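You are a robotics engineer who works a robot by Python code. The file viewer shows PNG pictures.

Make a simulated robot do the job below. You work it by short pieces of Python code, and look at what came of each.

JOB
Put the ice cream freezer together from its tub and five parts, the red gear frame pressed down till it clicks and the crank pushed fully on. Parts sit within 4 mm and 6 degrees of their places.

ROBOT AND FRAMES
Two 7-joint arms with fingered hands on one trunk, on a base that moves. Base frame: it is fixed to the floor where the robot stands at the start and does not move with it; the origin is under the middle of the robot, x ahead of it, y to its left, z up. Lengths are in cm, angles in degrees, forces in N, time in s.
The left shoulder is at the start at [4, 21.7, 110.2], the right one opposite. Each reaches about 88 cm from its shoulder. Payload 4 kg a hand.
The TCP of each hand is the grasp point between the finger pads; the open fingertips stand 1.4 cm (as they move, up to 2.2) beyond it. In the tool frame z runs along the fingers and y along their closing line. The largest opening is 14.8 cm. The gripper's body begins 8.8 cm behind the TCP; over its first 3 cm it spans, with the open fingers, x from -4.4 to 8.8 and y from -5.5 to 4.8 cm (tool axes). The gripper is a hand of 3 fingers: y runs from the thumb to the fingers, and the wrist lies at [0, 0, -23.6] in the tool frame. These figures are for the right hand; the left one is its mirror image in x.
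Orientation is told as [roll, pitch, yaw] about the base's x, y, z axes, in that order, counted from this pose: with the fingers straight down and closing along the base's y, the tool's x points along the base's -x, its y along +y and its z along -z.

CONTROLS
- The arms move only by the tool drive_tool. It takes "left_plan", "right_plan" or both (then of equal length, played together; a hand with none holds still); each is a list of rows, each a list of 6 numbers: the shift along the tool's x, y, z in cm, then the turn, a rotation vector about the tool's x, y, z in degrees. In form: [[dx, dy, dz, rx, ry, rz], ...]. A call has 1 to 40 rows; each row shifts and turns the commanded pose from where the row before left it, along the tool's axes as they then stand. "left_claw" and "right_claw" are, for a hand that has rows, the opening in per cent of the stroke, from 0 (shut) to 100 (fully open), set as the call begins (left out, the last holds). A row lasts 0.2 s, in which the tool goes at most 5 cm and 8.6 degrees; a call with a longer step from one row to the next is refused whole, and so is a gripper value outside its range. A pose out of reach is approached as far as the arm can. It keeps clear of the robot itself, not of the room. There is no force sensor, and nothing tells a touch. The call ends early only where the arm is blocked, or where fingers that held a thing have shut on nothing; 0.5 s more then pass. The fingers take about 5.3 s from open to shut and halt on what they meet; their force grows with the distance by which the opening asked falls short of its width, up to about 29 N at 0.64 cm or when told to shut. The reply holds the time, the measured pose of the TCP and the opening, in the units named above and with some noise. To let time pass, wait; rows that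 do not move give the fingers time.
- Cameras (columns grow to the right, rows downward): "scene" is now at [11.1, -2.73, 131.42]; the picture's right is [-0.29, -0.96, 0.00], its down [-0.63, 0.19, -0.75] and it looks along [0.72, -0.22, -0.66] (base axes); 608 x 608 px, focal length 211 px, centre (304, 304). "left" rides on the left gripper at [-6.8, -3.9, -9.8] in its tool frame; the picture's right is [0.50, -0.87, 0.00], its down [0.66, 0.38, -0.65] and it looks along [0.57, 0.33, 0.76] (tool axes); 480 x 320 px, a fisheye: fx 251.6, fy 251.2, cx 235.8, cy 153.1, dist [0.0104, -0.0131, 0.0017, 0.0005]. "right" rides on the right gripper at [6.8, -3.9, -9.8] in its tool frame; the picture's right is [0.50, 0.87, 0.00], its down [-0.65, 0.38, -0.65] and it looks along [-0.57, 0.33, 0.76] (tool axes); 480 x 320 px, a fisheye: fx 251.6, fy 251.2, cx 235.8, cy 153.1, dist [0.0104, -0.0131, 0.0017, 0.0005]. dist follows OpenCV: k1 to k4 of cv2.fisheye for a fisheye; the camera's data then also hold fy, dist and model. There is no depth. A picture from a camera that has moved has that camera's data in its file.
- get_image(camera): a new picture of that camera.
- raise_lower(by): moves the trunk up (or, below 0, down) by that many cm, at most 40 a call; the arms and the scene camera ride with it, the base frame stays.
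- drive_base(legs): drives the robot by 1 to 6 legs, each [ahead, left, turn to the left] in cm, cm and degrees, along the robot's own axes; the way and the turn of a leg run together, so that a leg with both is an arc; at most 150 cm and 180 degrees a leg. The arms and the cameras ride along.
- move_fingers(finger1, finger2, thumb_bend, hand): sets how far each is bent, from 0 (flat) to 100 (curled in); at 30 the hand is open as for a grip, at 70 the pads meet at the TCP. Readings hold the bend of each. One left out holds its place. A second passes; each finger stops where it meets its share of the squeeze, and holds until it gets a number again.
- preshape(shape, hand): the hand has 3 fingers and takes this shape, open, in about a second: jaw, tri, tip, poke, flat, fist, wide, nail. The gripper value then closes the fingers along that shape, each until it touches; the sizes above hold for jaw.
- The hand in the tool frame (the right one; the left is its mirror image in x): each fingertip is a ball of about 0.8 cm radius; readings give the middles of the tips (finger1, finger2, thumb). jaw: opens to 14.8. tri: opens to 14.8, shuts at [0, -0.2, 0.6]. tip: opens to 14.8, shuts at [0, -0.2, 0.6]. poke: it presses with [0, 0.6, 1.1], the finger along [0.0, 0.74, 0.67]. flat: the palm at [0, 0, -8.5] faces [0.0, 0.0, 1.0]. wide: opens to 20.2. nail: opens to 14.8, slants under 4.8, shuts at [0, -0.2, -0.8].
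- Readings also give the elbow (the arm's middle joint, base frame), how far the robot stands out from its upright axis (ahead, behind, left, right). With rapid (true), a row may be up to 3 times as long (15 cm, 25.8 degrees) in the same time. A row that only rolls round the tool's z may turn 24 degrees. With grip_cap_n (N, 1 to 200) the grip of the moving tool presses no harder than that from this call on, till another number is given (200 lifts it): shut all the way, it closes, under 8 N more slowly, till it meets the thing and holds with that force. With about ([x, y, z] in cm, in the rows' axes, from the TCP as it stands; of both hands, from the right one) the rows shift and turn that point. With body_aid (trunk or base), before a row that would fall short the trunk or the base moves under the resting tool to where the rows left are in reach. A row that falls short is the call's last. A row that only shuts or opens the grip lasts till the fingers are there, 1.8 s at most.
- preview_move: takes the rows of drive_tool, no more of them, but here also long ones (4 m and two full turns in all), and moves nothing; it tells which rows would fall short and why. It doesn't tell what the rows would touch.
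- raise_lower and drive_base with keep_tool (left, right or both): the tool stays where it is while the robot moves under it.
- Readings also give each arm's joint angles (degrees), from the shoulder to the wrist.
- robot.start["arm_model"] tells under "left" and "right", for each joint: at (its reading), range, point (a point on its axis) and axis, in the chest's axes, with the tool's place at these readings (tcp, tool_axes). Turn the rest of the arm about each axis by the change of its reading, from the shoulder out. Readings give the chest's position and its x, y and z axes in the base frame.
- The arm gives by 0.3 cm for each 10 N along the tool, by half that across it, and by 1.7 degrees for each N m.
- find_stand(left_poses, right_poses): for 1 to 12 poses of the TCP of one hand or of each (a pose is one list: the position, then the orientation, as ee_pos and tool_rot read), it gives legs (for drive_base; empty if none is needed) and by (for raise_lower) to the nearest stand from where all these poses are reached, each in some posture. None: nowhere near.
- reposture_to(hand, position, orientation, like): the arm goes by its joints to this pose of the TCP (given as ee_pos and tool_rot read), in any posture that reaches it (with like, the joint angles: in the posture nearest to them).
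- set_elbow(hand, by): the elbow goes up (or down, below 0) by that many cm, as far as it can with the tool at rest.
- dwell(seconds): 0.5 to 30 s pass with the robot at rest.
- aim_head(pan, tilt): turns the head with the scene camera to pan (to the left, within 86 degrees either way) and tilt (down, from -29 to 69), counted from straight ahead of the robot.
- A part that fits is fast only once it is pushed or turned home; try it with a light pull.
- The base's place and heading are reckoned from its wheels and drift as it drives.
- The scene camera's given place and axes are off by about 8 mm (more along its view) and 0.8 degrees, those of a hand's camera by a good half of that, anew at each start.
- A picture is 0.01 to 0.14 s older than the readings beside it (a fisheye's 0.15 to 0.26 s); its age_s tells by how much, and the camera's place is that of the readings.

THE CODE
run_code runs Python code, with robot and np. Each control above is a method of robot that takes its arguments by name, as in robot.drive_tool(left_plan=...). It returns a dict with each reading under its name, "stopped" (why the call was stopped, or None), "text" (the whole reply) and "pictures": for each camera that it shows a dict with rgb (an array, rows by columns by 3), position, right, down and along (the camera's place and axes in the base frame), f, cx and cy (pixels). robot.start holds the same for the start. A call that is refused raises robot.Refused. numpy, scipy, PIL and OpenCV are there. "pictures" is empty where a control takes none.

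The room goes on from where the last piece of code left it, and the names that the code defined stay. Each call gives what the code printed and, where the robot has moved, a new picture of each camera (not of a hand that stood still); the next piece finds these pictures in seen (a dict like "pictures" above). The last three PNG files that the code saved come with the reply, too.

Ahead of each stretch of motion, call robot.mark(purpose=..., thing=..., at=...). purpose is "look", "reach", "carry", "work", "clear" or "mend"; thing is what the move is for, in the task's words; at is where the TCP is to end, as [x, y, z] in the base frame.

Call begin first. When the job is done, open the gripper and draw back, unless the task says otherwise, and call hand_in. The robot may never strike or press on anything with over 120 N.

Request:
begin()

```text
The code runs in /workdir/runs/start0.
t: 0.0
left_ee_pos: [45.21, -2.23, 106.85]
left_tool_rot: [0.1, 0.0, 0.0]
left_grip_width: 14.78
left_shape: jaw
left_bend: [30.0, 30.0, 30.0]
left_fingertips: [[-7.12, 4.13, 0.62], [7.13, 4.08, 0.53], [0.0, -8.22, 0.53]]
left_joint angles: [118.3, 8.7, -93.0, 85.9, -100.0, 114.3, -50.5]
left_elbow: [36.24, 24.4, 127.35]
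right_ee_pos: [37.82, -51.82, 107.48]
right_tool_rot: [0.0, 0.1, 0.0]
right_grip_width: 14.77
right_shape: jaw
right_bend: [30.0, 30.0, 30.0]
right_fingertips: [[7.06, 4.07, 0.59], [-7.01, 4.12, 0.56], [0.01, -8.22, 0.65]]
right_joint angles: [111.6, 0.0, 76.6, 91.1, 22.2, 127.7, -51.6]
right_elbow: [37.72, -24.5, 124.23]
trunk travel left (down, up): [-27.2, 23.4]
robot x, y, heading: [-0.01, -0.49, 0.2]
stands out: [54.7, 27.6, 30.1, 60.8]
chest position: [0.21, -0.05, 110.1]
chest axes: [[1.0, 0.0, -0.0023], [0.0, 1.0, 0.0006], [0.0023, -0.0006, 1.0]]
head pan, tilt: [-16.8, 41.4]
at 0 s; pictures: scene, right, left
```

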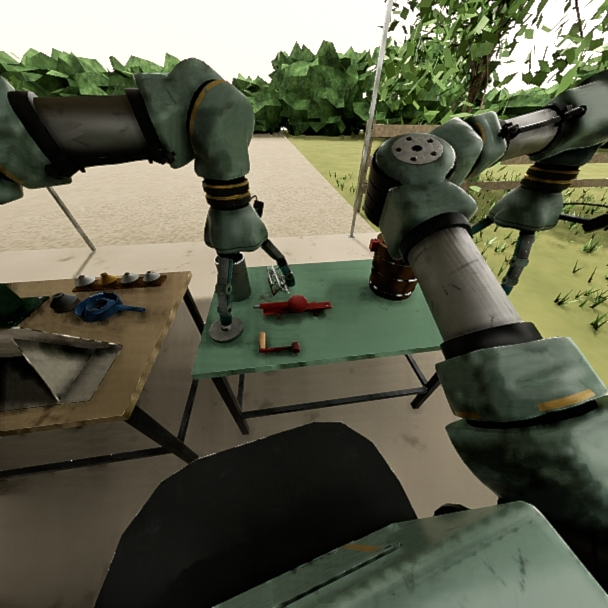

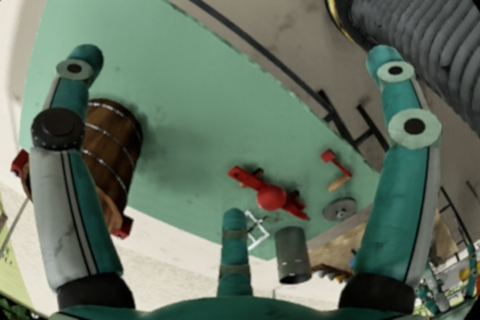

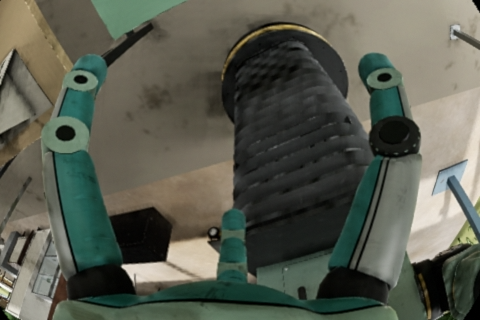

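```python
from PIL import Image
import cv2
s=robot.start
print(s.keys())
for k,v in s['pictures'].items():
    print(k,{a:(b if a!='rgb' else b.shape) for a,b in v.items()})
print(s['arm_model'])
def crop(p,box,name,sc=5):
    im=Image.fromarray(p['rgb']).crop(box)
    im=im.resize((int(im.width*sc),int(im.height*sc)),Image.BICUBIC); im.save(name)
crop(s['pictures']['scene'],(190,220,450,390),'a.png',5)
crop(s['pictures']['right'],(0,0,480,320),'b.png',3)
```

```text
dict_keys(['stopped', 'text', 't', 'left_ee_pos', 'left_tool_rot', 'left_grip_width', 'left_shape', 'left_bend', 'left_fingertips', 'left_joint angles', 'left_elbow', 'right_ee_pos', 'right_tool_rot', 'right_grip_width', 'right_shape', 'right_bend', 'right_fingertips', 'right_joint angles', 'right_elbow', 'trunk travel left (down, up)', 'robot x, y, heading', 'stands out', 'chest position', 'chest axes', 'head pan, tilt', 'pictures', 'arm_model'])
scene {'position': array([ 11.1 ,  -2.73, 131.42]), 'right': array([-2.886e-01, -9.575e-01,  1.000e-04]), 'down': array([-0.6344,  0.1911, -0.749 ]), 'along': array([ 0.7171, -0.2162, -0.6625]), 'f': 210.6, 'cx': 304.0, 'cy': 304.0, 'age_s': 0.042, 'rgb': (608, 608, 3)}
right {'position': array([ 31.19, -55.73, 117.22]), 'right': array([-0.4995,  0.8664,  0.0011]), 'down': array([0.6559, 0.3773, 0.6538]), 'along': array([ 0.566 ,  0.3273, -0.7567]), 'f': 251.6, 'cx': 235.8, 'cy': 153.1, 'fy': 251.2, 'dist': array([ 0.0104, -0.0131,  0.0017,  0.0005]), 'model': 'fisheye', 'age_s': 0.223, 'rgb': (320, 480, 3)}
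left {'position': array([ 52.07,  -6.21, 116.51]), 'right': array([-5.013e-01, -8.653e-01,  8.000e-04]), 'down': array([-0.6535,  0.3793,  0.655 ]), 'along': array([-0.567 ,  0.3279, -0.7556]), 'f': 251.6, 'cx': 235.8, 'cy': 153.1, 'fy': 251.2, 'dist': array([ 0.0104, -0.0131,  0.0017,  0.0005]), 'model': 'fisheye', 'age_s': 0.23, 'rgb': (320, 480, 3)}
{'left': {'at': [118.33, 8.66, -93.0, 85.88, -100.01, 114.32, -50.47], 'range': [[-66.0, 170.0], [-23.0, 147.0], [-147.0, 147.0], [2.0, 144.0], [-164.0, 164.0], [-164.0, 164.0], [-172.0, 172.0]], 'point': [[3.75, 14.71, -0.07], [3.75, 21.72, -0.07], [13.27, 23.37, 5.09], [35.97, 24.26, 17.21], [40.49, 16.27, 19.15], [44.63, -2.12, 20.28], [44.65, -2.12, 14.78]], 'axis': [[0.0, -1.0, 0.0006], [-0.4765, 0.0005, 0.8792], [-0.8691, -0.1509, -0.471], [0.4689, 0.0513, -0.8817], [-0.2193, 0.9738, -0.06], [0.5494, 0.6682, 0.5017], [-0.0035, 0.0006, 1.0]], 'slides': [False, False, False, False, False, False, False], 'tcp': [44.71, -2.13, -3.29], 'tool_axes': [[-1.0, -0.0001, -0.0035], [-0.0001, 1.0, -0.0006], [0.0035, -0.0006, -1.0]]}, 'right': {'at': [111.6, 0.02, 76.58, 91.06, 22.17, 127.73, -51.57], 'range': [[-66.0, 170.0], [-23.0, 147.0], [-147.0, 147.0], [2.0, 144.0], [-164.0, 164.0], [-164.0, 164.0], [-172.0, 172.0]], 'point': [[3.75, -14.58, -0.05], [3.75, -21.59, -0.05], [13.93, -21.59, 4.01], [37.42, -24.52, 14.12], [39.29, -33.22, 17.1], [37.33, -51.59, 21.05], [37.35, -51.59, 15.55]], 'axis': [[0.0, -1.0, 0.0006], [0.3702, -0.0005, -0.929], [0.929, -0.0001, 0.3702], [0.36, -0.2325, -0.9035], [-0.1034, -0.9724, 0.2091], [0.5399, -0.6788, -0.4977], [0.0036, -0.0008, -1.0]], 'slides': [False, False, False, False, False, False, False], 'tcp': [37.42, -51.6, -2.52], 'tool_axes': [[-1.0, 0.0001, -0.0036], [0.0001, 1.0, -0.0007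], [0.0036, -0.0008, -1.0]]}}
at 0 s; pictures: a.png, b.png
```

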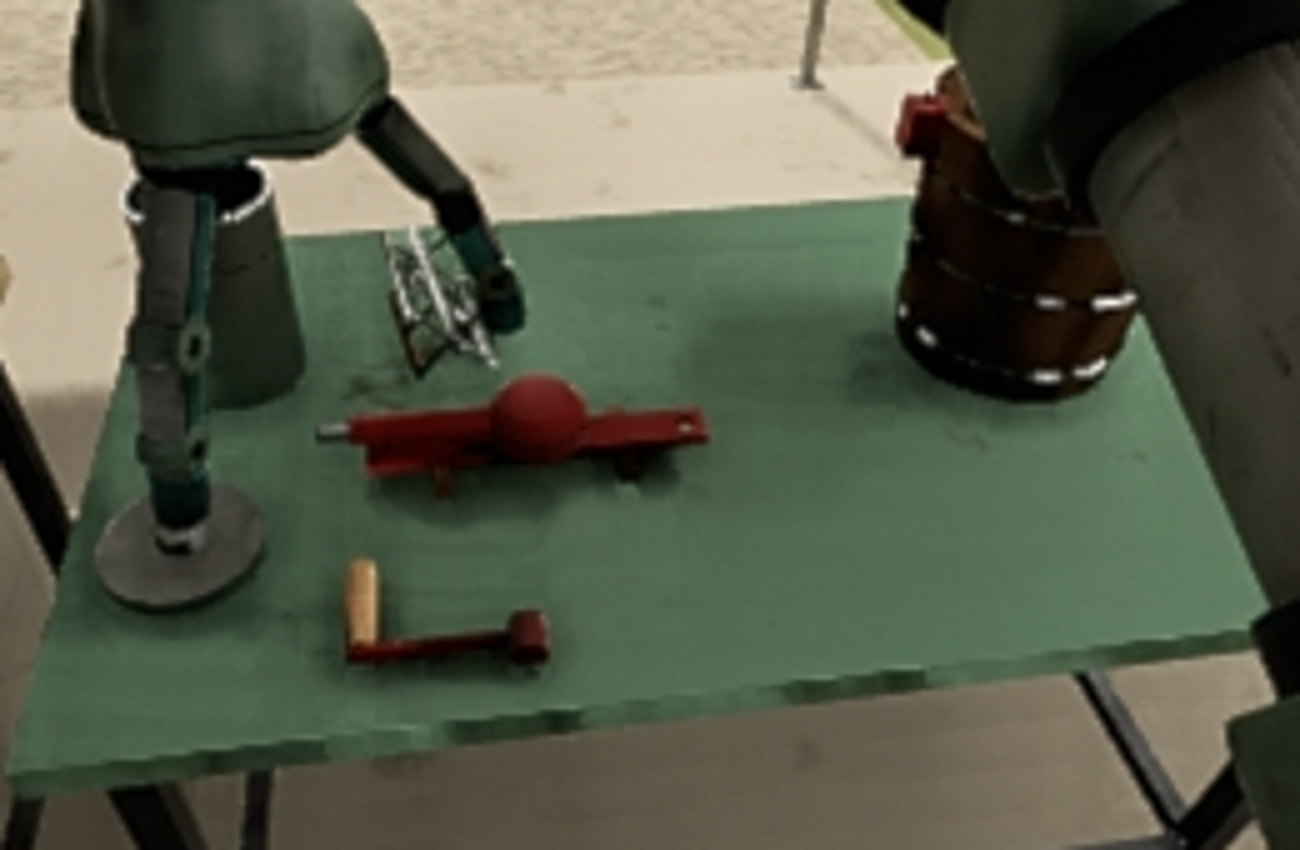

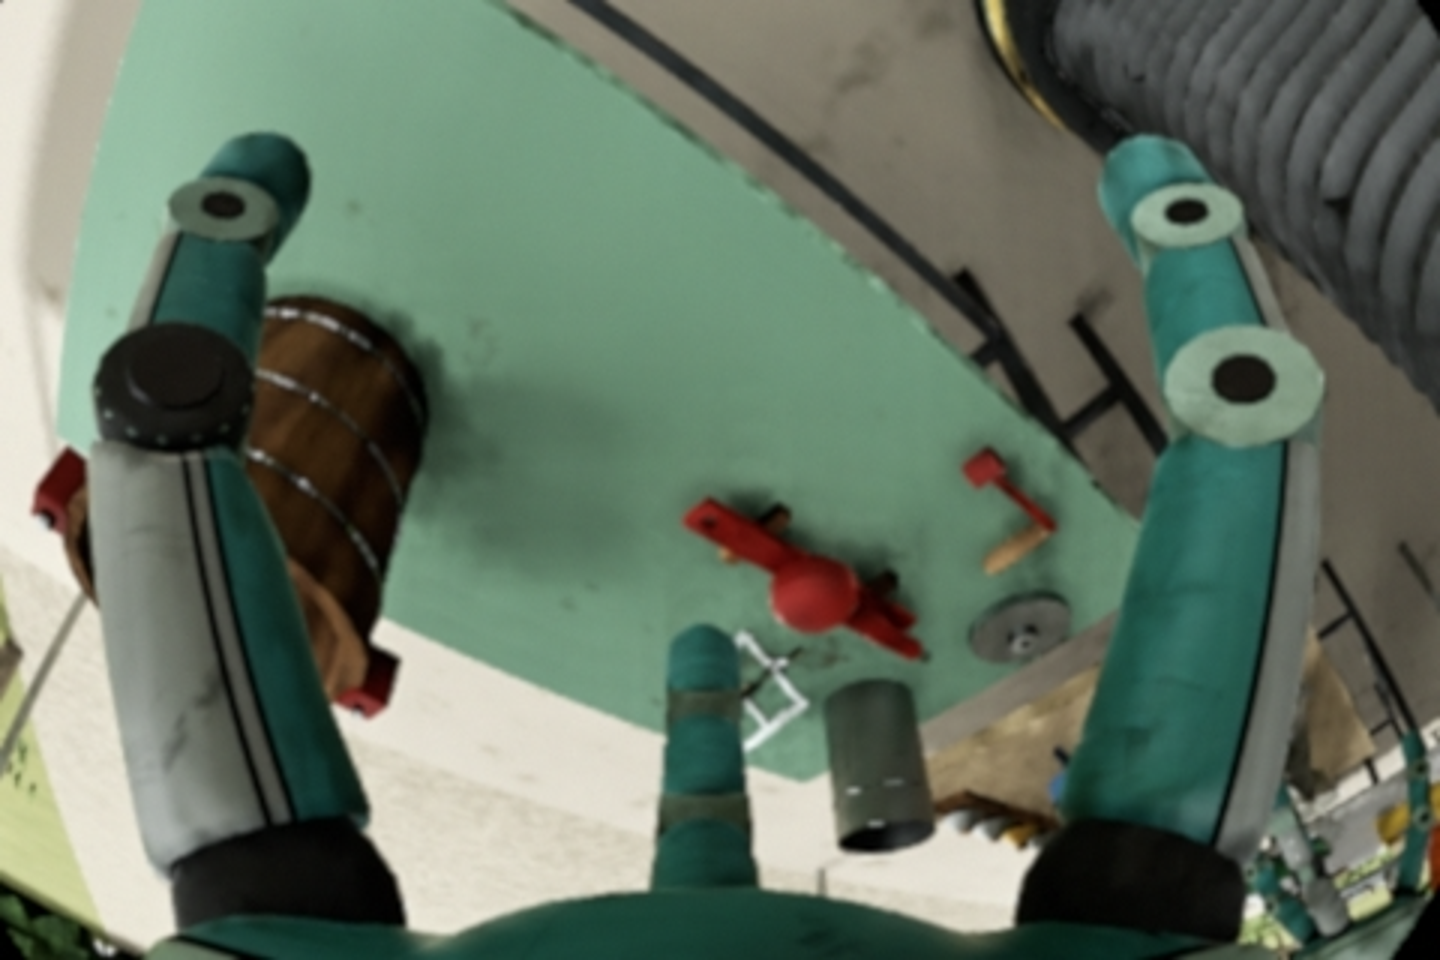

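```python
from scipy.spatial.transform import Rotation as Rot
from scipy.optimize import least_squares
np.set_printoptions(precision=2,suppress=True,linewidth=160)
def ray(p,u,v):
    if p.get('model')=='fisheye':
        K=np.array([[p['f'],0,p['cx']],[0,p['fy'],p['cy']],[0,0,1]])
        x=(u-p['cx'])/p['f'];y=(v-p['cy'])/p['fy'];td=np.hypot(x,y);th=td;k=p['dist']
        for i in range(20):
            th=td/(1+k[0]*th**2+k[1]*th**4+k[2]*th**6+k[3]*th**8)
        d=np.array([np.sin(th)*x/max(td,1e-9),np.sin(th)*y/max(td,1e-9),np.cos(th)])
    else:
        d=np.array([(u-p['cx'])/p['f'],(v-p['cy'])/p['f'],1.])
    d=d[0]*p['right']+d[1]*p['down']+d[2]*p['along']
    return np.array(p['position'],float),d/np.linalg.norm(d)
def proj(p,X):
    X=np.atleast_2d(X)-p['position']
    x=X@p['right'];y=X@p['down'];z=X@p['along']
    if p.get('model')=='fisheye':
        r=np.hypot(x,y);th=np.arctan2(r,z);k=p['dist']
        td=th*(1+k[0]*th**2+k[1]*th**4+k[2]*th**6+k[3]*th**8)
        return np.c_[p['cx']+p['f']*td*x/np.maximum(r,1e-9),p['cy']+p['fy']*td*y/np.maximum(r,1e-9)]
    return np.c_[p['cx']+p['f']*x/z,p['cy']+p['f']*y/z]
def tri(*obs):
    A=np.zeros((3,3));b=np.zeros(3);rs=[]
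    for p,u,v in obs:
        o,d=ray(p,u,v);M=np.eye(3)-np.outer(d,d);A+=M;b+=M@o;rs.append((o,M))
    X=np.linalg.solve(A,b)
    return X,[round(float(np.linalg.norm(M@(X-o))),2) for o,M in rs]
def onz(p,u,v,z):
    o,d=ray(p,u,v);return o+d*(z-o[2])/d[2]
S0=s['pictures']['scene'];R0=s['pictures']['right']
def a(u,v):return (S0,190+u/5-.5,220+v/5-.5)
def b(u,v):return (R0,u/3-.5,v/3-.5)
for n,o in dict(hole=(a(685,427),b(708,522)),dome=(a(538,417),b(813,592)),shaft=(a(318,433),b(929,658)),hub=(a(530,636),b(985,468)),handle=(a(362,562),b(988,570)),corner=(a(352,655),b(1053,527)),lid=(a(180,548),b(1020,628)),lug=(a(922,110),b(360,705)),cantop=(a(198,195),b(886,835))).items():
    print(n,*tri(*o))
```

```text
hole [ 73.09 -31.75  70.39] [0.48, 0.48]
dome [ 75.01 -19.24  72.59] [0.87, 0.87]
shaft [77.98 -1.31 72.93] [0.82, 0.82]
hub [ 55.99 -13.31  69.62] [0.53, 0.53]
handle [66.18 -2.77 69.67] [0.69, 0.69]
corner [58.25 -0.84 69.28] [0.56, 0.56]
lid [73.23 10.87 68.02] [0.74, 0.74]
lug [ 82.62 -54.97  92.28] [0.22, 0.22]
cantop [94.81  4.6  86.64] [0.86, 0.86]
at 0 s; pictures: none, as the robot has not moved
```

```python
for z in (67,68):
  print(z)
  for n,o in dict(nl=a(8,775),nr=a(1250,628),fl=a(290,238),fr=a(910,197),l=a(130,350),tubb=a(1030,398),tubl=a(897,320),canb=a(235,408),canr=a(305,365),d1=a(418,378),d2=a(497,367),d3=a(386,235)).items():
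    print(n,onz(*o,z))
  for n,o in dict(e1=b(490,0),e2=b(1140,525),far1=b(380,620),far2=b(805,780),r1=b(140,0),r2=b(58,435),left=b(1110,620)).items():
    print(n,onz(*o,z))
print(onz(S0,247,432,0),onz(S0,414,407,0),onz(S0,196,458,0))
```

```text
67
nl [57.61 22.74 67.  ]
nr [ 43.57 -66.06  67.  ]
fl [120.92  -1.86  67.  ]
fr [108.67 -75.1   67.  ]
l [104.1   15.51  67.  ]
tubb [ 71.67 -66.31  67.  ]
tubl [ 86.49 -60.63  67.  ]
canb [91.93  5.97 67.  ]
canr [96.6  -1.01 67.  ]
d1 [ 91.39 -11.29  67.  ]
d2 [ 90.84 -19.03  67.  ]
d3 [118.38 -12.55  67.  ]
e1 [ 41.92 -65.65  67.  ]
e2 [53.49 10.93 67.  ]
far1 [109.9  -55.36  67.  ]
far2 [117.88  11.44  67.  ]
r1 [ 50.73 -92.77  67.  ]
r2 [ 102.4 -100.3   67. ]
left [66.58 22.28 67.  ]
68
nl [56.89 22.34 68.  ]
nr [ 43.07 -65.08  68.  ]
fl [119.21  -1.87  68.  ]
fr [107.16 -73.97  68.  ]
l [102.66  15.23  68.  ]
tubb [ 70.73 -65.33  68.  ]
tubl [ 85.32 -59.73  68.  ]
canb [90.67  5.83 68.  ]
canr [95.27 -1.04 68.  ]
d1 [ 90.14 -11.15  68.  ]
d2 [ 89.61 -18.77  68.  ]
d3 [116.71 -12.4   68.  ]
e1 [ 41.71 -65.46  68.  ]
e2 [53.04  9.61 68.  ]
far1 [108.34 -55.37  68.  ]
far2 [116.15  10.11  68.  ]
r1 [ 50.34 -92.04  68.  ]
r2 [100.98 -99.41  68.  ]
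left [65.88 20.73 68.  ]
[59.26 15.98  0.  ] [ 43.81 -82.3    0.  ] [54.67 42.29  0.  ]
at 0 s; pictures: none, as the robot has not moved
```

```python
L0=s['pictures']['left']
def avg(cam,n=6):
    ps=[robot.get_image(camera=cam)['pictures'][cam] for i in range(n)]
    p=dict(ps[-1]);p['rgb']=np.mean([q['rgb'].astype(float) for q in ps],0).round().astype(np.uint8)
    for k in ('position','right','down','along'): p[k]=np.mean([q[k] for q in ps],0)
    return p
def circ(c,r,n=72,ax=(0,0,1)):
    ax=np.array(ax,float);ax/=np.linalg.norm(ax);e1=np.cross(ax,[0,1,0.] if abs(ax[1])<.9 else [1.,0,0]);e1/=np.linalg.norm(e1);e2=np.cross(ax,e1)
    t=np.linspace(0,2*np.pi,n)[:,None];return np.array(c)+r*(np.cos(t)*e1+np.sin(t)*e2)
def show(p,name,box=None,sc=3,pts=(),gamma=1.0,grid=0):
    H,W=p['rgb'].shape[:2]
    if box is None: box=(0,0,W,H)
    im=p['rgb'][box[1]:box[3],box[0]:box[2]]
    im=(255*(im/255.)**gamma).astype(np.uint8)
    im=cv2.resize(im,None,fx=sc,fy=sc,interpolation=cv2.INTER_CUBIC).copy()
    cols=[(255,255,0),(0,255,255),(255,0,255),(0,255,0),(255,128,0),(80,80,255)]
    for i,P in enumerate(pts):
        for u,v in proj(p,P):
            cv2.circle(im,(int(round((u-box[0]+.5)*sc-.5)),int(round((v-box[1]+.5)*sc-.5))),1 if len(np.atleast_2d(P))>8 else 3,cols[i%6],-1)
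    if grid:
        for u in range(-(-box[0]//grid)*grid,box[2],grid):
            x=int((u-box[0]+.5)*sc);cv2.line(im,(x,0),(x,8),(255,255,0),1);cv2.putText(im,str(u),(x-12,22),0,.45,(255,255,0),1)
        for v in range(-(-box[1]//grid)*grid,box[3],grid):
            y=int((v-box[1]+.5)*sc);cv2.line(im,(0,y),(8,y),(255,255,0),1);cv2.putText(im,str(v),(10,y+4),0,.45,(255,255,0),1)
    Image.fromarray(im).save(name)
    return lambda u,v:(p,box[0]+(u+.5)/sc-.5,box[1]+(v+.5)/sc-.5)
show(L0,'a.png',(120,0,420,320),4,[circ((0,0,0),27.6),circ((0,0,20),27.6),circ((0,0,68),15)],gamma=.6)
S1=avg('scene');R1=avg('right')
show(S1,'b.png',(150,330,480,608),4,gamma=.5)
show(R1,'c.png',(215,135,375,295),7,gamma=.8)
```

```text
at 0 s; pictures: a.png, b.png, c.png
```

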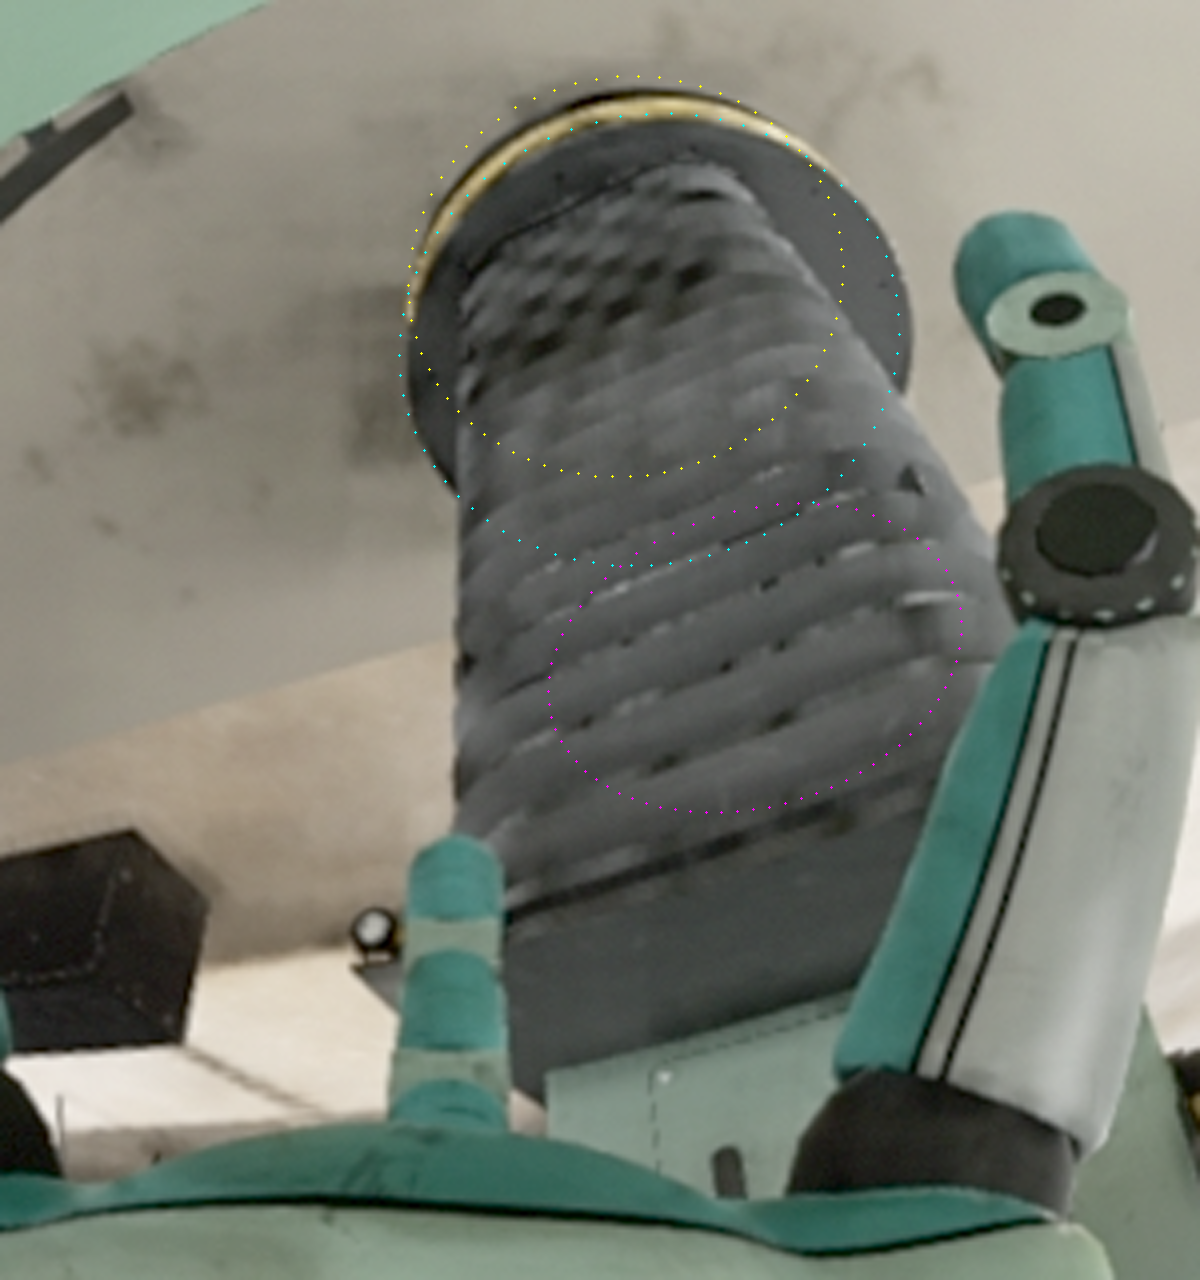

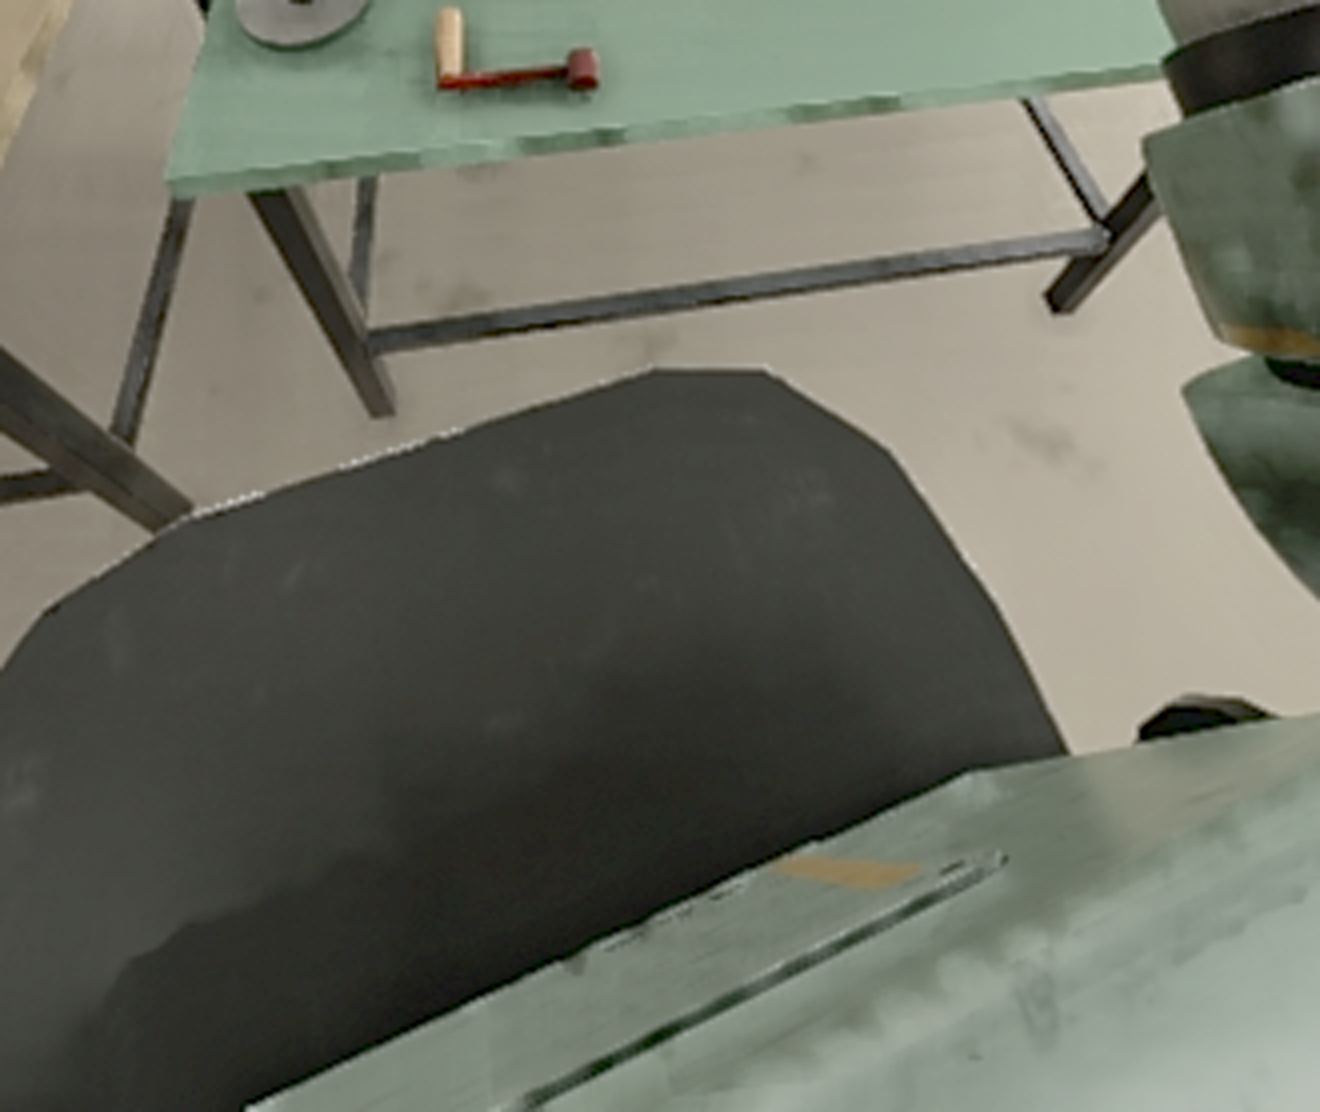

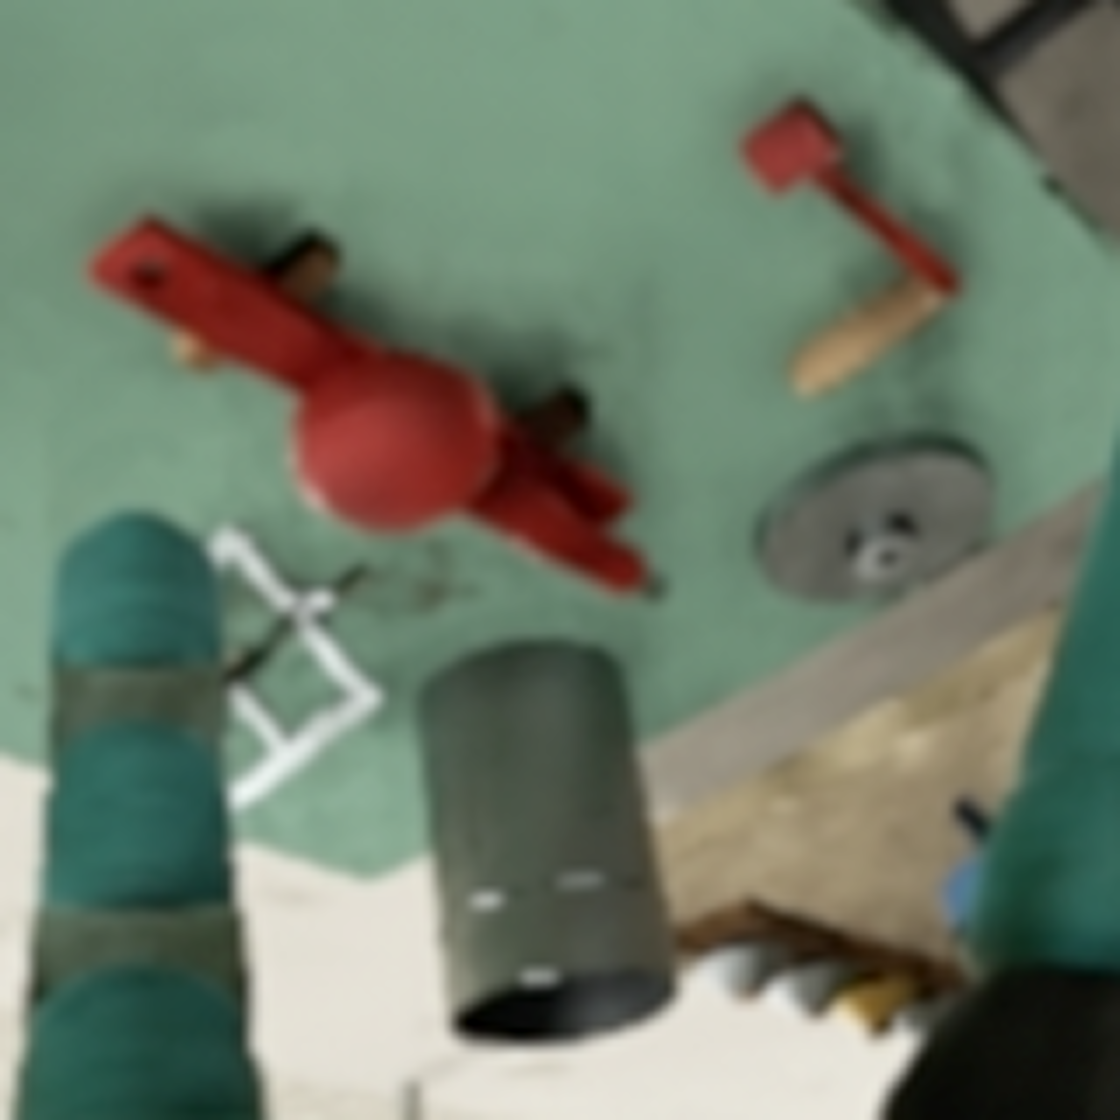

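```python
AM=s['arm_model']
R00=np.diag([-1.,1,-1])
def rpy2R(r): return Rot.from_euler('xyz',r,degrees=True).as_matrix()@R00
def R2rpy(R): return Rot.from_matrix(R@R00.T).as_euler('xyz',degrees=True)
def Rz(a): return Rot.from_euler('z',a,degrees=True).as_matrix()
def Rax(ax,a): ax=np.array(ax,float);return Rot.from_rotvec(ax/np.linalg.norm(ax)*np.radians(a)).as_matrix()
def fk(h,q,full=False):
    m=AM[h];R=np.eye(3);t=np.zeros(3);P=[];A=[]
    for i in range(7):
        p=np.array(m['point'][i]);ax=np.array(m['axis'][i])
        P.append(R@p+t);A.append(R@ax)
        Ri=Rax(ax,q[i]-m['at'][i]);t=t+R@(p-Ri@p);R=R@Ri
    T=R@np.array(m['tcp'])+t;RT=R@np.array(m['tool_axes']).T
    return (T,RT,np.array(P),np.array(A)) if full else (T,RT)
def ik(h,pos,R,stand,q0,it=80):
    # stand = x,y,heading,chest z
    Rc=Rz(stand[2]);p=Rc.T@(np.array(pos)-[stand[0],stand[1],stand[3]]);Rt=Rc.T@R
    lo,hi=np.array(AM[h]['range']).T;q=np.array(q0,float)
    for i in range(it):
        T,RT,P,A=fk(h,q,True)
        e=np.r_[p-T,20*Rot.from_matrix(Rt@RT.T).as_rotvec()]
        if np.linalg.norm(e)<.02:break
        J=np.r_[np.cross(A,T-P).T,20*A.T]
        dq=np.degrees(J.T@np.linalg.solve(J@J.T+4*np.eye(6),e));dq*=min(1,15/abs(dq).max())
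        q=np.clip(q+dq,lo+2,hi-2)
    return q,np.linalg.norm(e),P@Rc.T+[stand[0],stand[1],stand[3]]
TH=-9.0;U=Rz(TH)[:,0];Wv=Rz(TH)[:,1];O=np.array([48.,-33,0]);Z=np.array([0,0,1.])
def tw(u,w,z):return O+u*U+w*Wv+z*Z
def wt(p):return np.array([(p-O)@U,(p-O)@Wv,p[2]])
# range of the wrist: angle between forearm and tool z
for q6 in (-164,-120,-60,0,60,120,164):
    q=np.array(AM['left']['at']);q[5]=q6;T,RT,P,A=fk('left',q,True)
    print(q6,np.degrees(np.arccos(-A[4]@RT[:,2])))
for q4 in (2,10,20,30,45,60,90):
    q=np.array(AM['left']['at']);q[3]=q4;T,RT,P,A=fk('left',q,True);print(q4,np.linalg.norm(P[5]-P[1]))
show(S1,'a.png',(255,250,315,310),16,gamma=.8)
show(R1,'b.png',(0,85,160,250),7,gamma=.7)
```

```text
-164 118.07905678611077
-120 97.17091642172807
-60 51.3154727162535
0 0.16672328579216078
60 51.310607504758345
120 97.16708884792887
164 118.07768683845286
2 64.39316904744902
10 64.5818007940918
20 64.38323865150959
30 63.703732782831416
45 61.795715314935755
60 58.85345977729711
90 50.101709519773365
at 0 s; pictures: a.png, b.png
```

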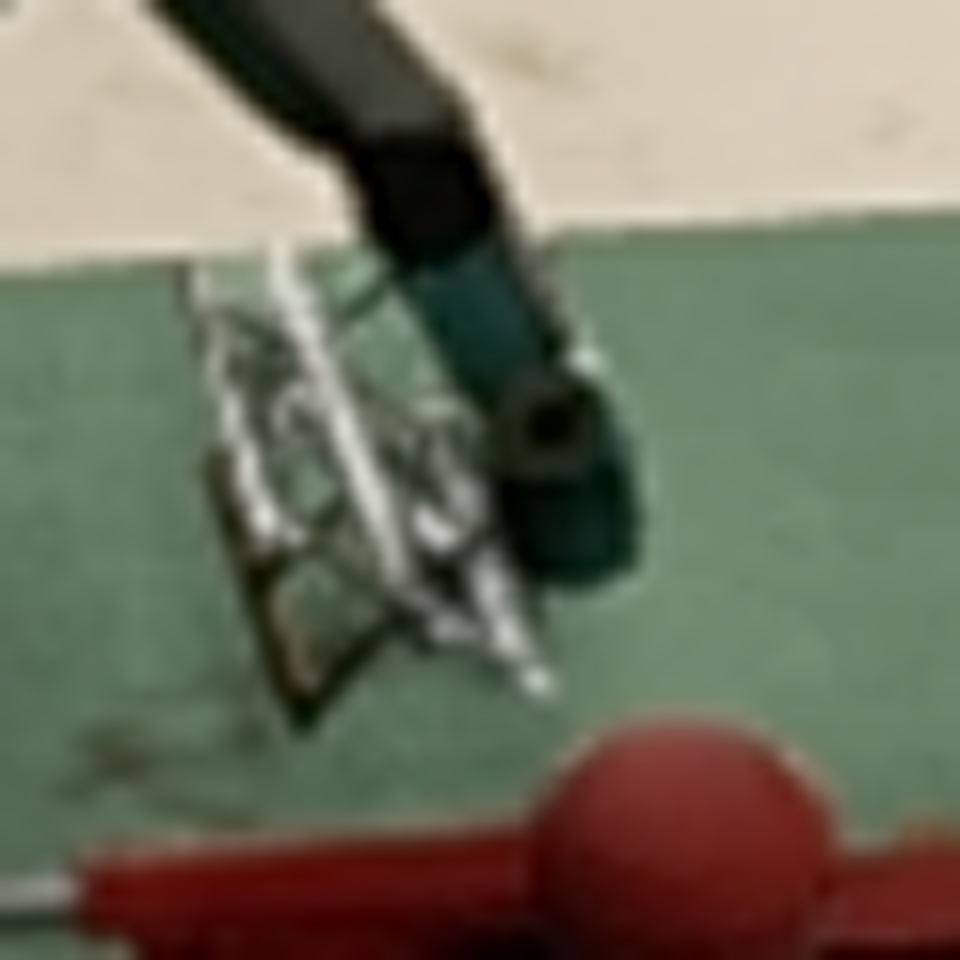

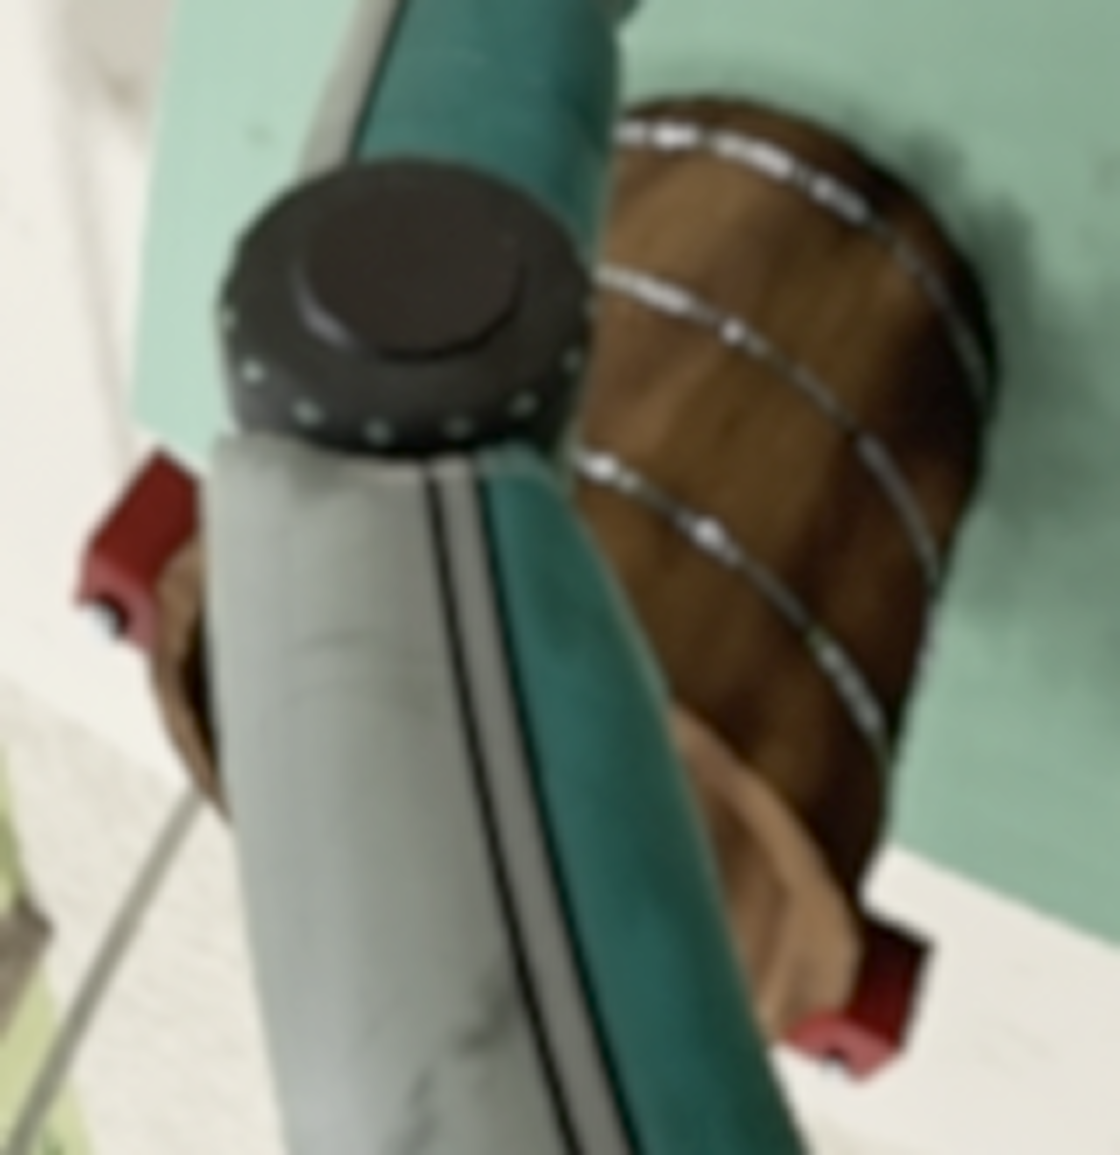

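```python
for n,o in dict(pole=(L0,455,33),blue=(L0,448,180),blue2=(L0,441,270),box=(L0,140,240),far=(S0,353,236),farl=(S0,95,251),pr=(R0,2,252)).items():
    print(n,onz(*o,0))
# tub / can overlays
TC=np.array([80.5,-68,0]);CC=np.array([95.5,4.3,0])
pts=[circ(TC+67.5*Z,10),circ(TC+91*Z,11.5),circ(CC+67.5*Z,5.7),circ(CC+87*Z,5.7)]
show(S1,'a.png',(190,220,450,390),5,pts,gamma=.8)
show(R1,'b.png',None,3,pts,gamma=.8)
st=tw(-28.5,-1,0);stand=(st[0],st[1],TH-50,121);print(stand)
for yaw in (120,150,180,210):
  for n,p in dict(can=CC+84*Z,canup=CC+112*Z,tubup=TC+112*Z,tub=TC+86*Z).items():
    q0=np.array(AM['left']['at']);q0[6]=100
    q,e,P=ik('left',p,rpy2R([0,0,yaw-60]),stand,q0,150);print(yaw-60,n,q,round(e,2),P[3])
```

```text
pole [ -19.33 -111.44    0.  ]
blue [-163.92 -110.72    0.  ]
blue2 [-547.69 -171.33    0.  ]
box [-86.95 184.99   0.  ]
far [ 278.16 -159.16    0.  ]
farl [333.52 187.41   0.  ]
pr [ 598.64 -291.4     0.  ]
(np.float64(19.694447827998342), np.float64(-29.52930608694856), -59.0, 121)
60 can [ 125.17  103.92 -140.14   40.84 -109.03   87.65  -57.08] 0.02 [ 68.81   0.64 115.03]
60 canup [  54.    101.82  -29.99   38.61 -162.    143.44  -89.91] 0.02 [ 69.44  -0.12 126.54]
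60 tubup [ 110.6    23.19 -117.86   35.14 -102.56  116.57   -1.59] 0.01 [ 67.42 -43.59 131.86]
60 tub [  84.92   26.33 -108.98   40.39 -101.78   86.78   16.46] 0.0 [ 69.35 -43.49 117.01]
90 can [ 127.14  104.43 -139.83   40.75 -111.64   88.85  -27.52] 0.01 [ 68.73   0.65 114.7 ]
90 canup [  53.98  101.82  -29.98   38.6  -162.    143.44  -59.91] 0.01 [ 69.44  -0.13 126.54]
90 tubup [ 110.24   23.39 -116.3    35.2  -104.27  117.21   28.31] 0.01 [ 67.5  -43.56 131.71]
90 tub [  84.33   26.52 -106.93   40.42 -103.91   87.68   46.3 ] 0.01 [ 69.38 -43.39 116.77]
120 can [ 128.98  105.01 -139.26   40.8  -114.43   90.09    2.07] 0.01 [ 68.63   0.68 114.37]
120 canup [  54.02  101.82  -30.02   38.62 -162.    143.45  -29.91] 0.02 [ 69.44  -0.12 126.54]
120 tubup [ 109.82   23.54 -114.61   35.12 -106.18  117.99   58.06] 0.01 [ 67.57 -43.56 131.54]
120 tub [  83.68   26.68 -104.7    40.42 -106.21   88.68   76.06] 0.01 [ 69.41 -43.31 116.5 ]
150 can [ 131.07  105.62 -138.7    40.76 -117.47   91.48   31.51] 0.01 [ 68.55   0.67 113.99]
150 canup [  54.02  101.83  -30.02   38.62 -162.    143.45    0.1 ] 0.01 [ 69.44  -0.12 126.54]
150 tubup [ 109.4    23.77 -112.78   35.25 -108.18  118.74   87.94] 0.02 [ 67.66 -43.52 131.37]
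150 tub [  82.96   26.83 -102.29   40.41 -108.69   89.77  105.76] 0.0 [ 69.43 -43.22 116.2 ]
at 0 s; pictures: a.png, b.png
```

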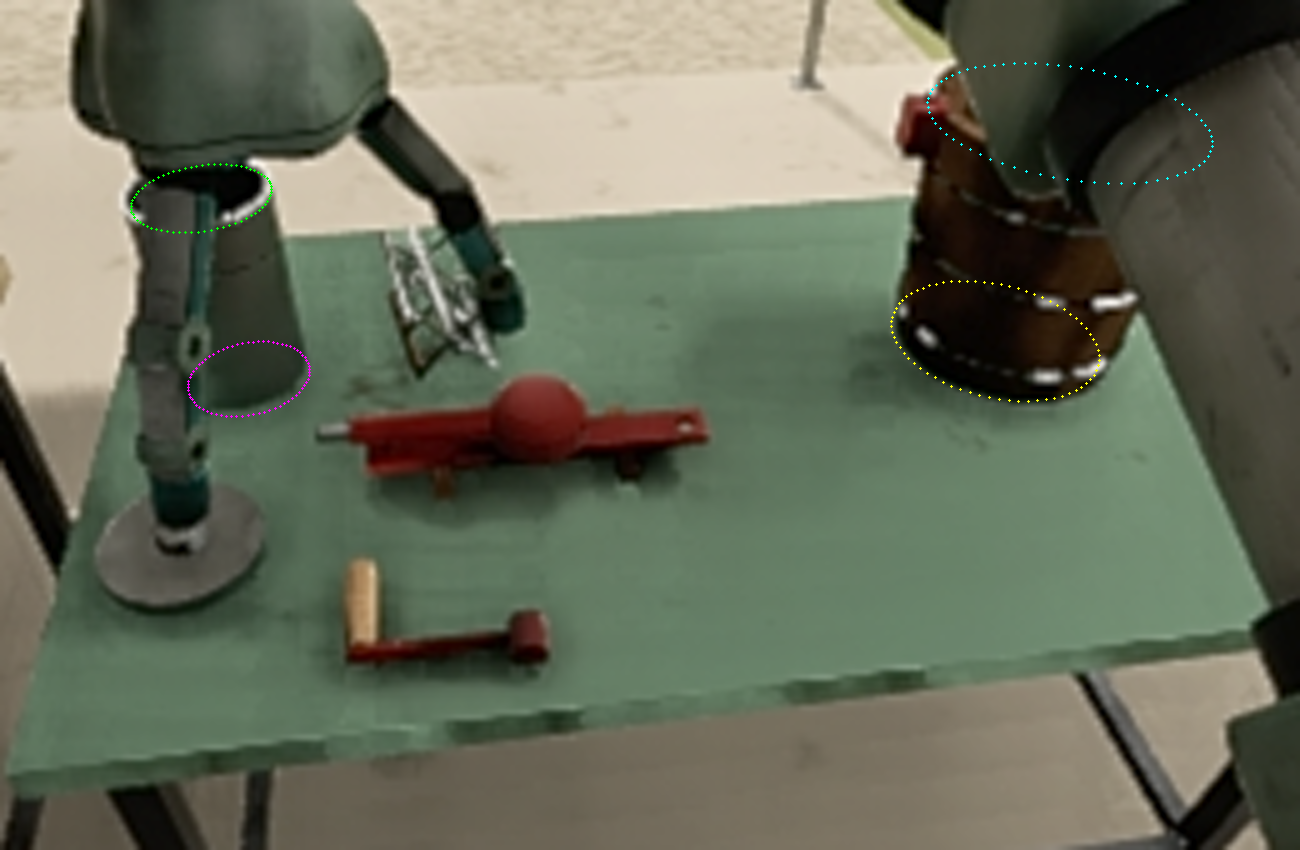

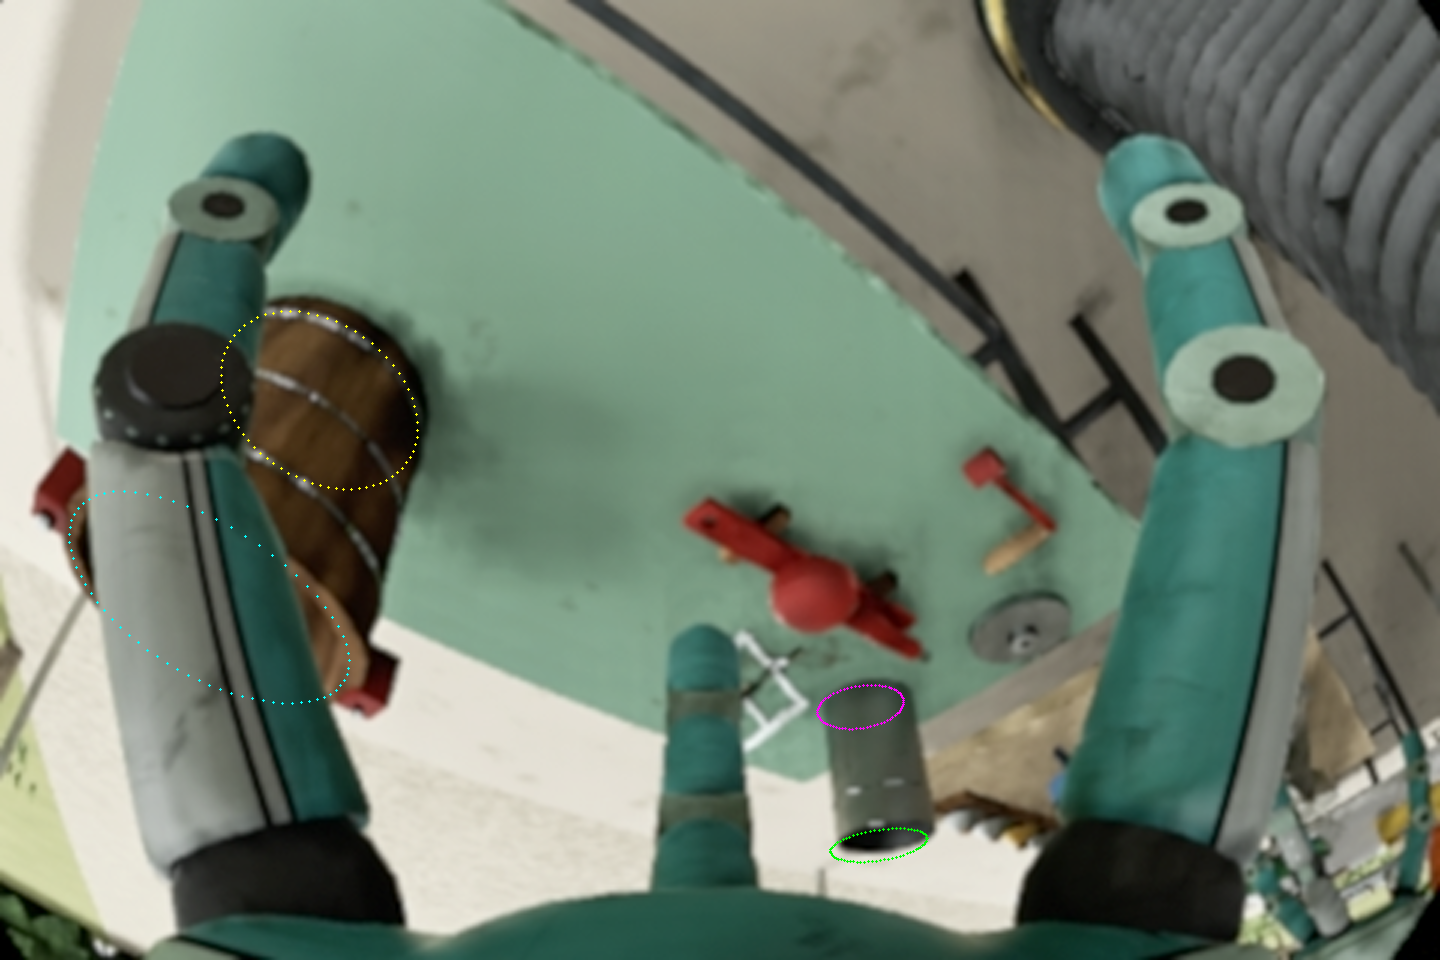

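```python
last=s
def rep(r):
    global last
    last=r
    print('stopped:',r['stopped'],'t',r['t'],'base',r['robot x, y, heading'],'chest',r['chest position'])
    for h in ('left','right'):
        print(' ',h,r[h+'_ee_pos'],r[h+'_tool_rot'],'w',r[h+'_grip_width'],'q',r[h+'_joint angles'],'elbow',r[h+'_elbow'])
    return r
def leg_to(x,y,hd):
    x0,y0,h0=last['robot x, y, heading'];d=hd-h0
    v=Rz(-(h0+d/2))@np.array([x-x0,y-y0,0])/np.sinc(d/360)
    return [float(v[0]),float(v[1]),float(d)]
robot.mark(purpose='reach',thing='can',at=[95.5,4.3,84])
rep(robot.raise_lower(by=13))
st=tw(-29.5,21,0);print(st)
r=rep(robot.drive_base(legs=[leg_to(st[0],st[1],3)]));print(r['text'])
R2=avg('right');S2=avg('scene');L2=avg('left')
show(R2,'a.png',None,3,gamma=.7)
```

```text
stopped: None t 2.2 base [-0.01, -0.49, 0.2] chest [0.31, -0.04, 123.25]
  left [45.22, -2.26, 119.61] [0.2, 0.1, 0.0] w 14.78 q [118.0, 8.7, -92.9, 86.1, -100.3, 114.4, -50.3] elbow [36.35, 24.24, 140.33]
  right [37.98, -51.61, 120.34] [0.1, 0.2, 0.0] w 14.77 q [111.3, 0.1, 76.6, 91.1, 22.4, 127.7, -51.7] elbow [37.64, -24.72, 137.18]
[22.15 -7.64  0.  ]
stopped: None t 4.6 base [21.53, -6.59, 3.3] chest [22.15, -7.2, 123.11]
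  left [67.17, -6.97, 119.77] [0.1, 0.1, 3.0] w 14.78 q [118.1, 8.7, -92.9, 85.9, -100.2, 114.5, -50.5] elbow [56.69, 19.0, 140.0]
  right [62.42, -56.78, 120.43] [0.1, 0.2, 2.9] w 14.77 q [111.4, 0.0, 76.6, 91.0, 22.2, 127.8, -51.6] elbow [60.62, -29.97, 137.01]
t: 4.6
left_ee_pos: [67.17, -6.97, 119.77]
left_tool_rot: [0.1, 0.1, 3.0]
left_grip_width: 14.78
left_shape: jaw
left_bend: [30.0, 30.0, 30.0]
left_fingertips: [[-7.12, 4.13, 0.62], [7.13, 4.08, 0.53], [0.0, -8.22, 0.53]]
left_joint angles: [118.1, 8.7, -92.9, 85.9, -100.2, 114.5, -50.5]
left_elbow: [56.69, 19.0, 140.0]
right_ee_pos: [62.42, -56.78, 120.43]
right_tool_rot: [0.1, 0.2, 2.9]
right_grip_width: 14.77
right_shape: jaw
right_bend: [30.0, 30.0, 30.0]
right_fingertips: [[7.06, 4.07, 0.59], [-7.01, 4.12, 0.56], [0.01, -8.22, 0.65]]
right_joint angles: [111.4, 0.0, 76.6, 91.0, 22.2, 127.8, -51.6]
right_elbow: [60.62, -29.97, 137.01]
trunk travel left (down, up): [-40.2, 10.4]
robot x, y, heading: [21.53, -6.59, 3.3]
stands out: [54.8, 27.6, 30.1, 60.8]
chest position: [22.15, -7.2, 123.11]
chest axes: [[0.9986, 0.0526, -0.003], [-0.0526, 0.9986, 0.0008], [0.0031, -0.0007, 1.0]]
head pan, tilt: [-16.8, 41.4]
at 5 s; pictures: scene, right, left, a.png
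```

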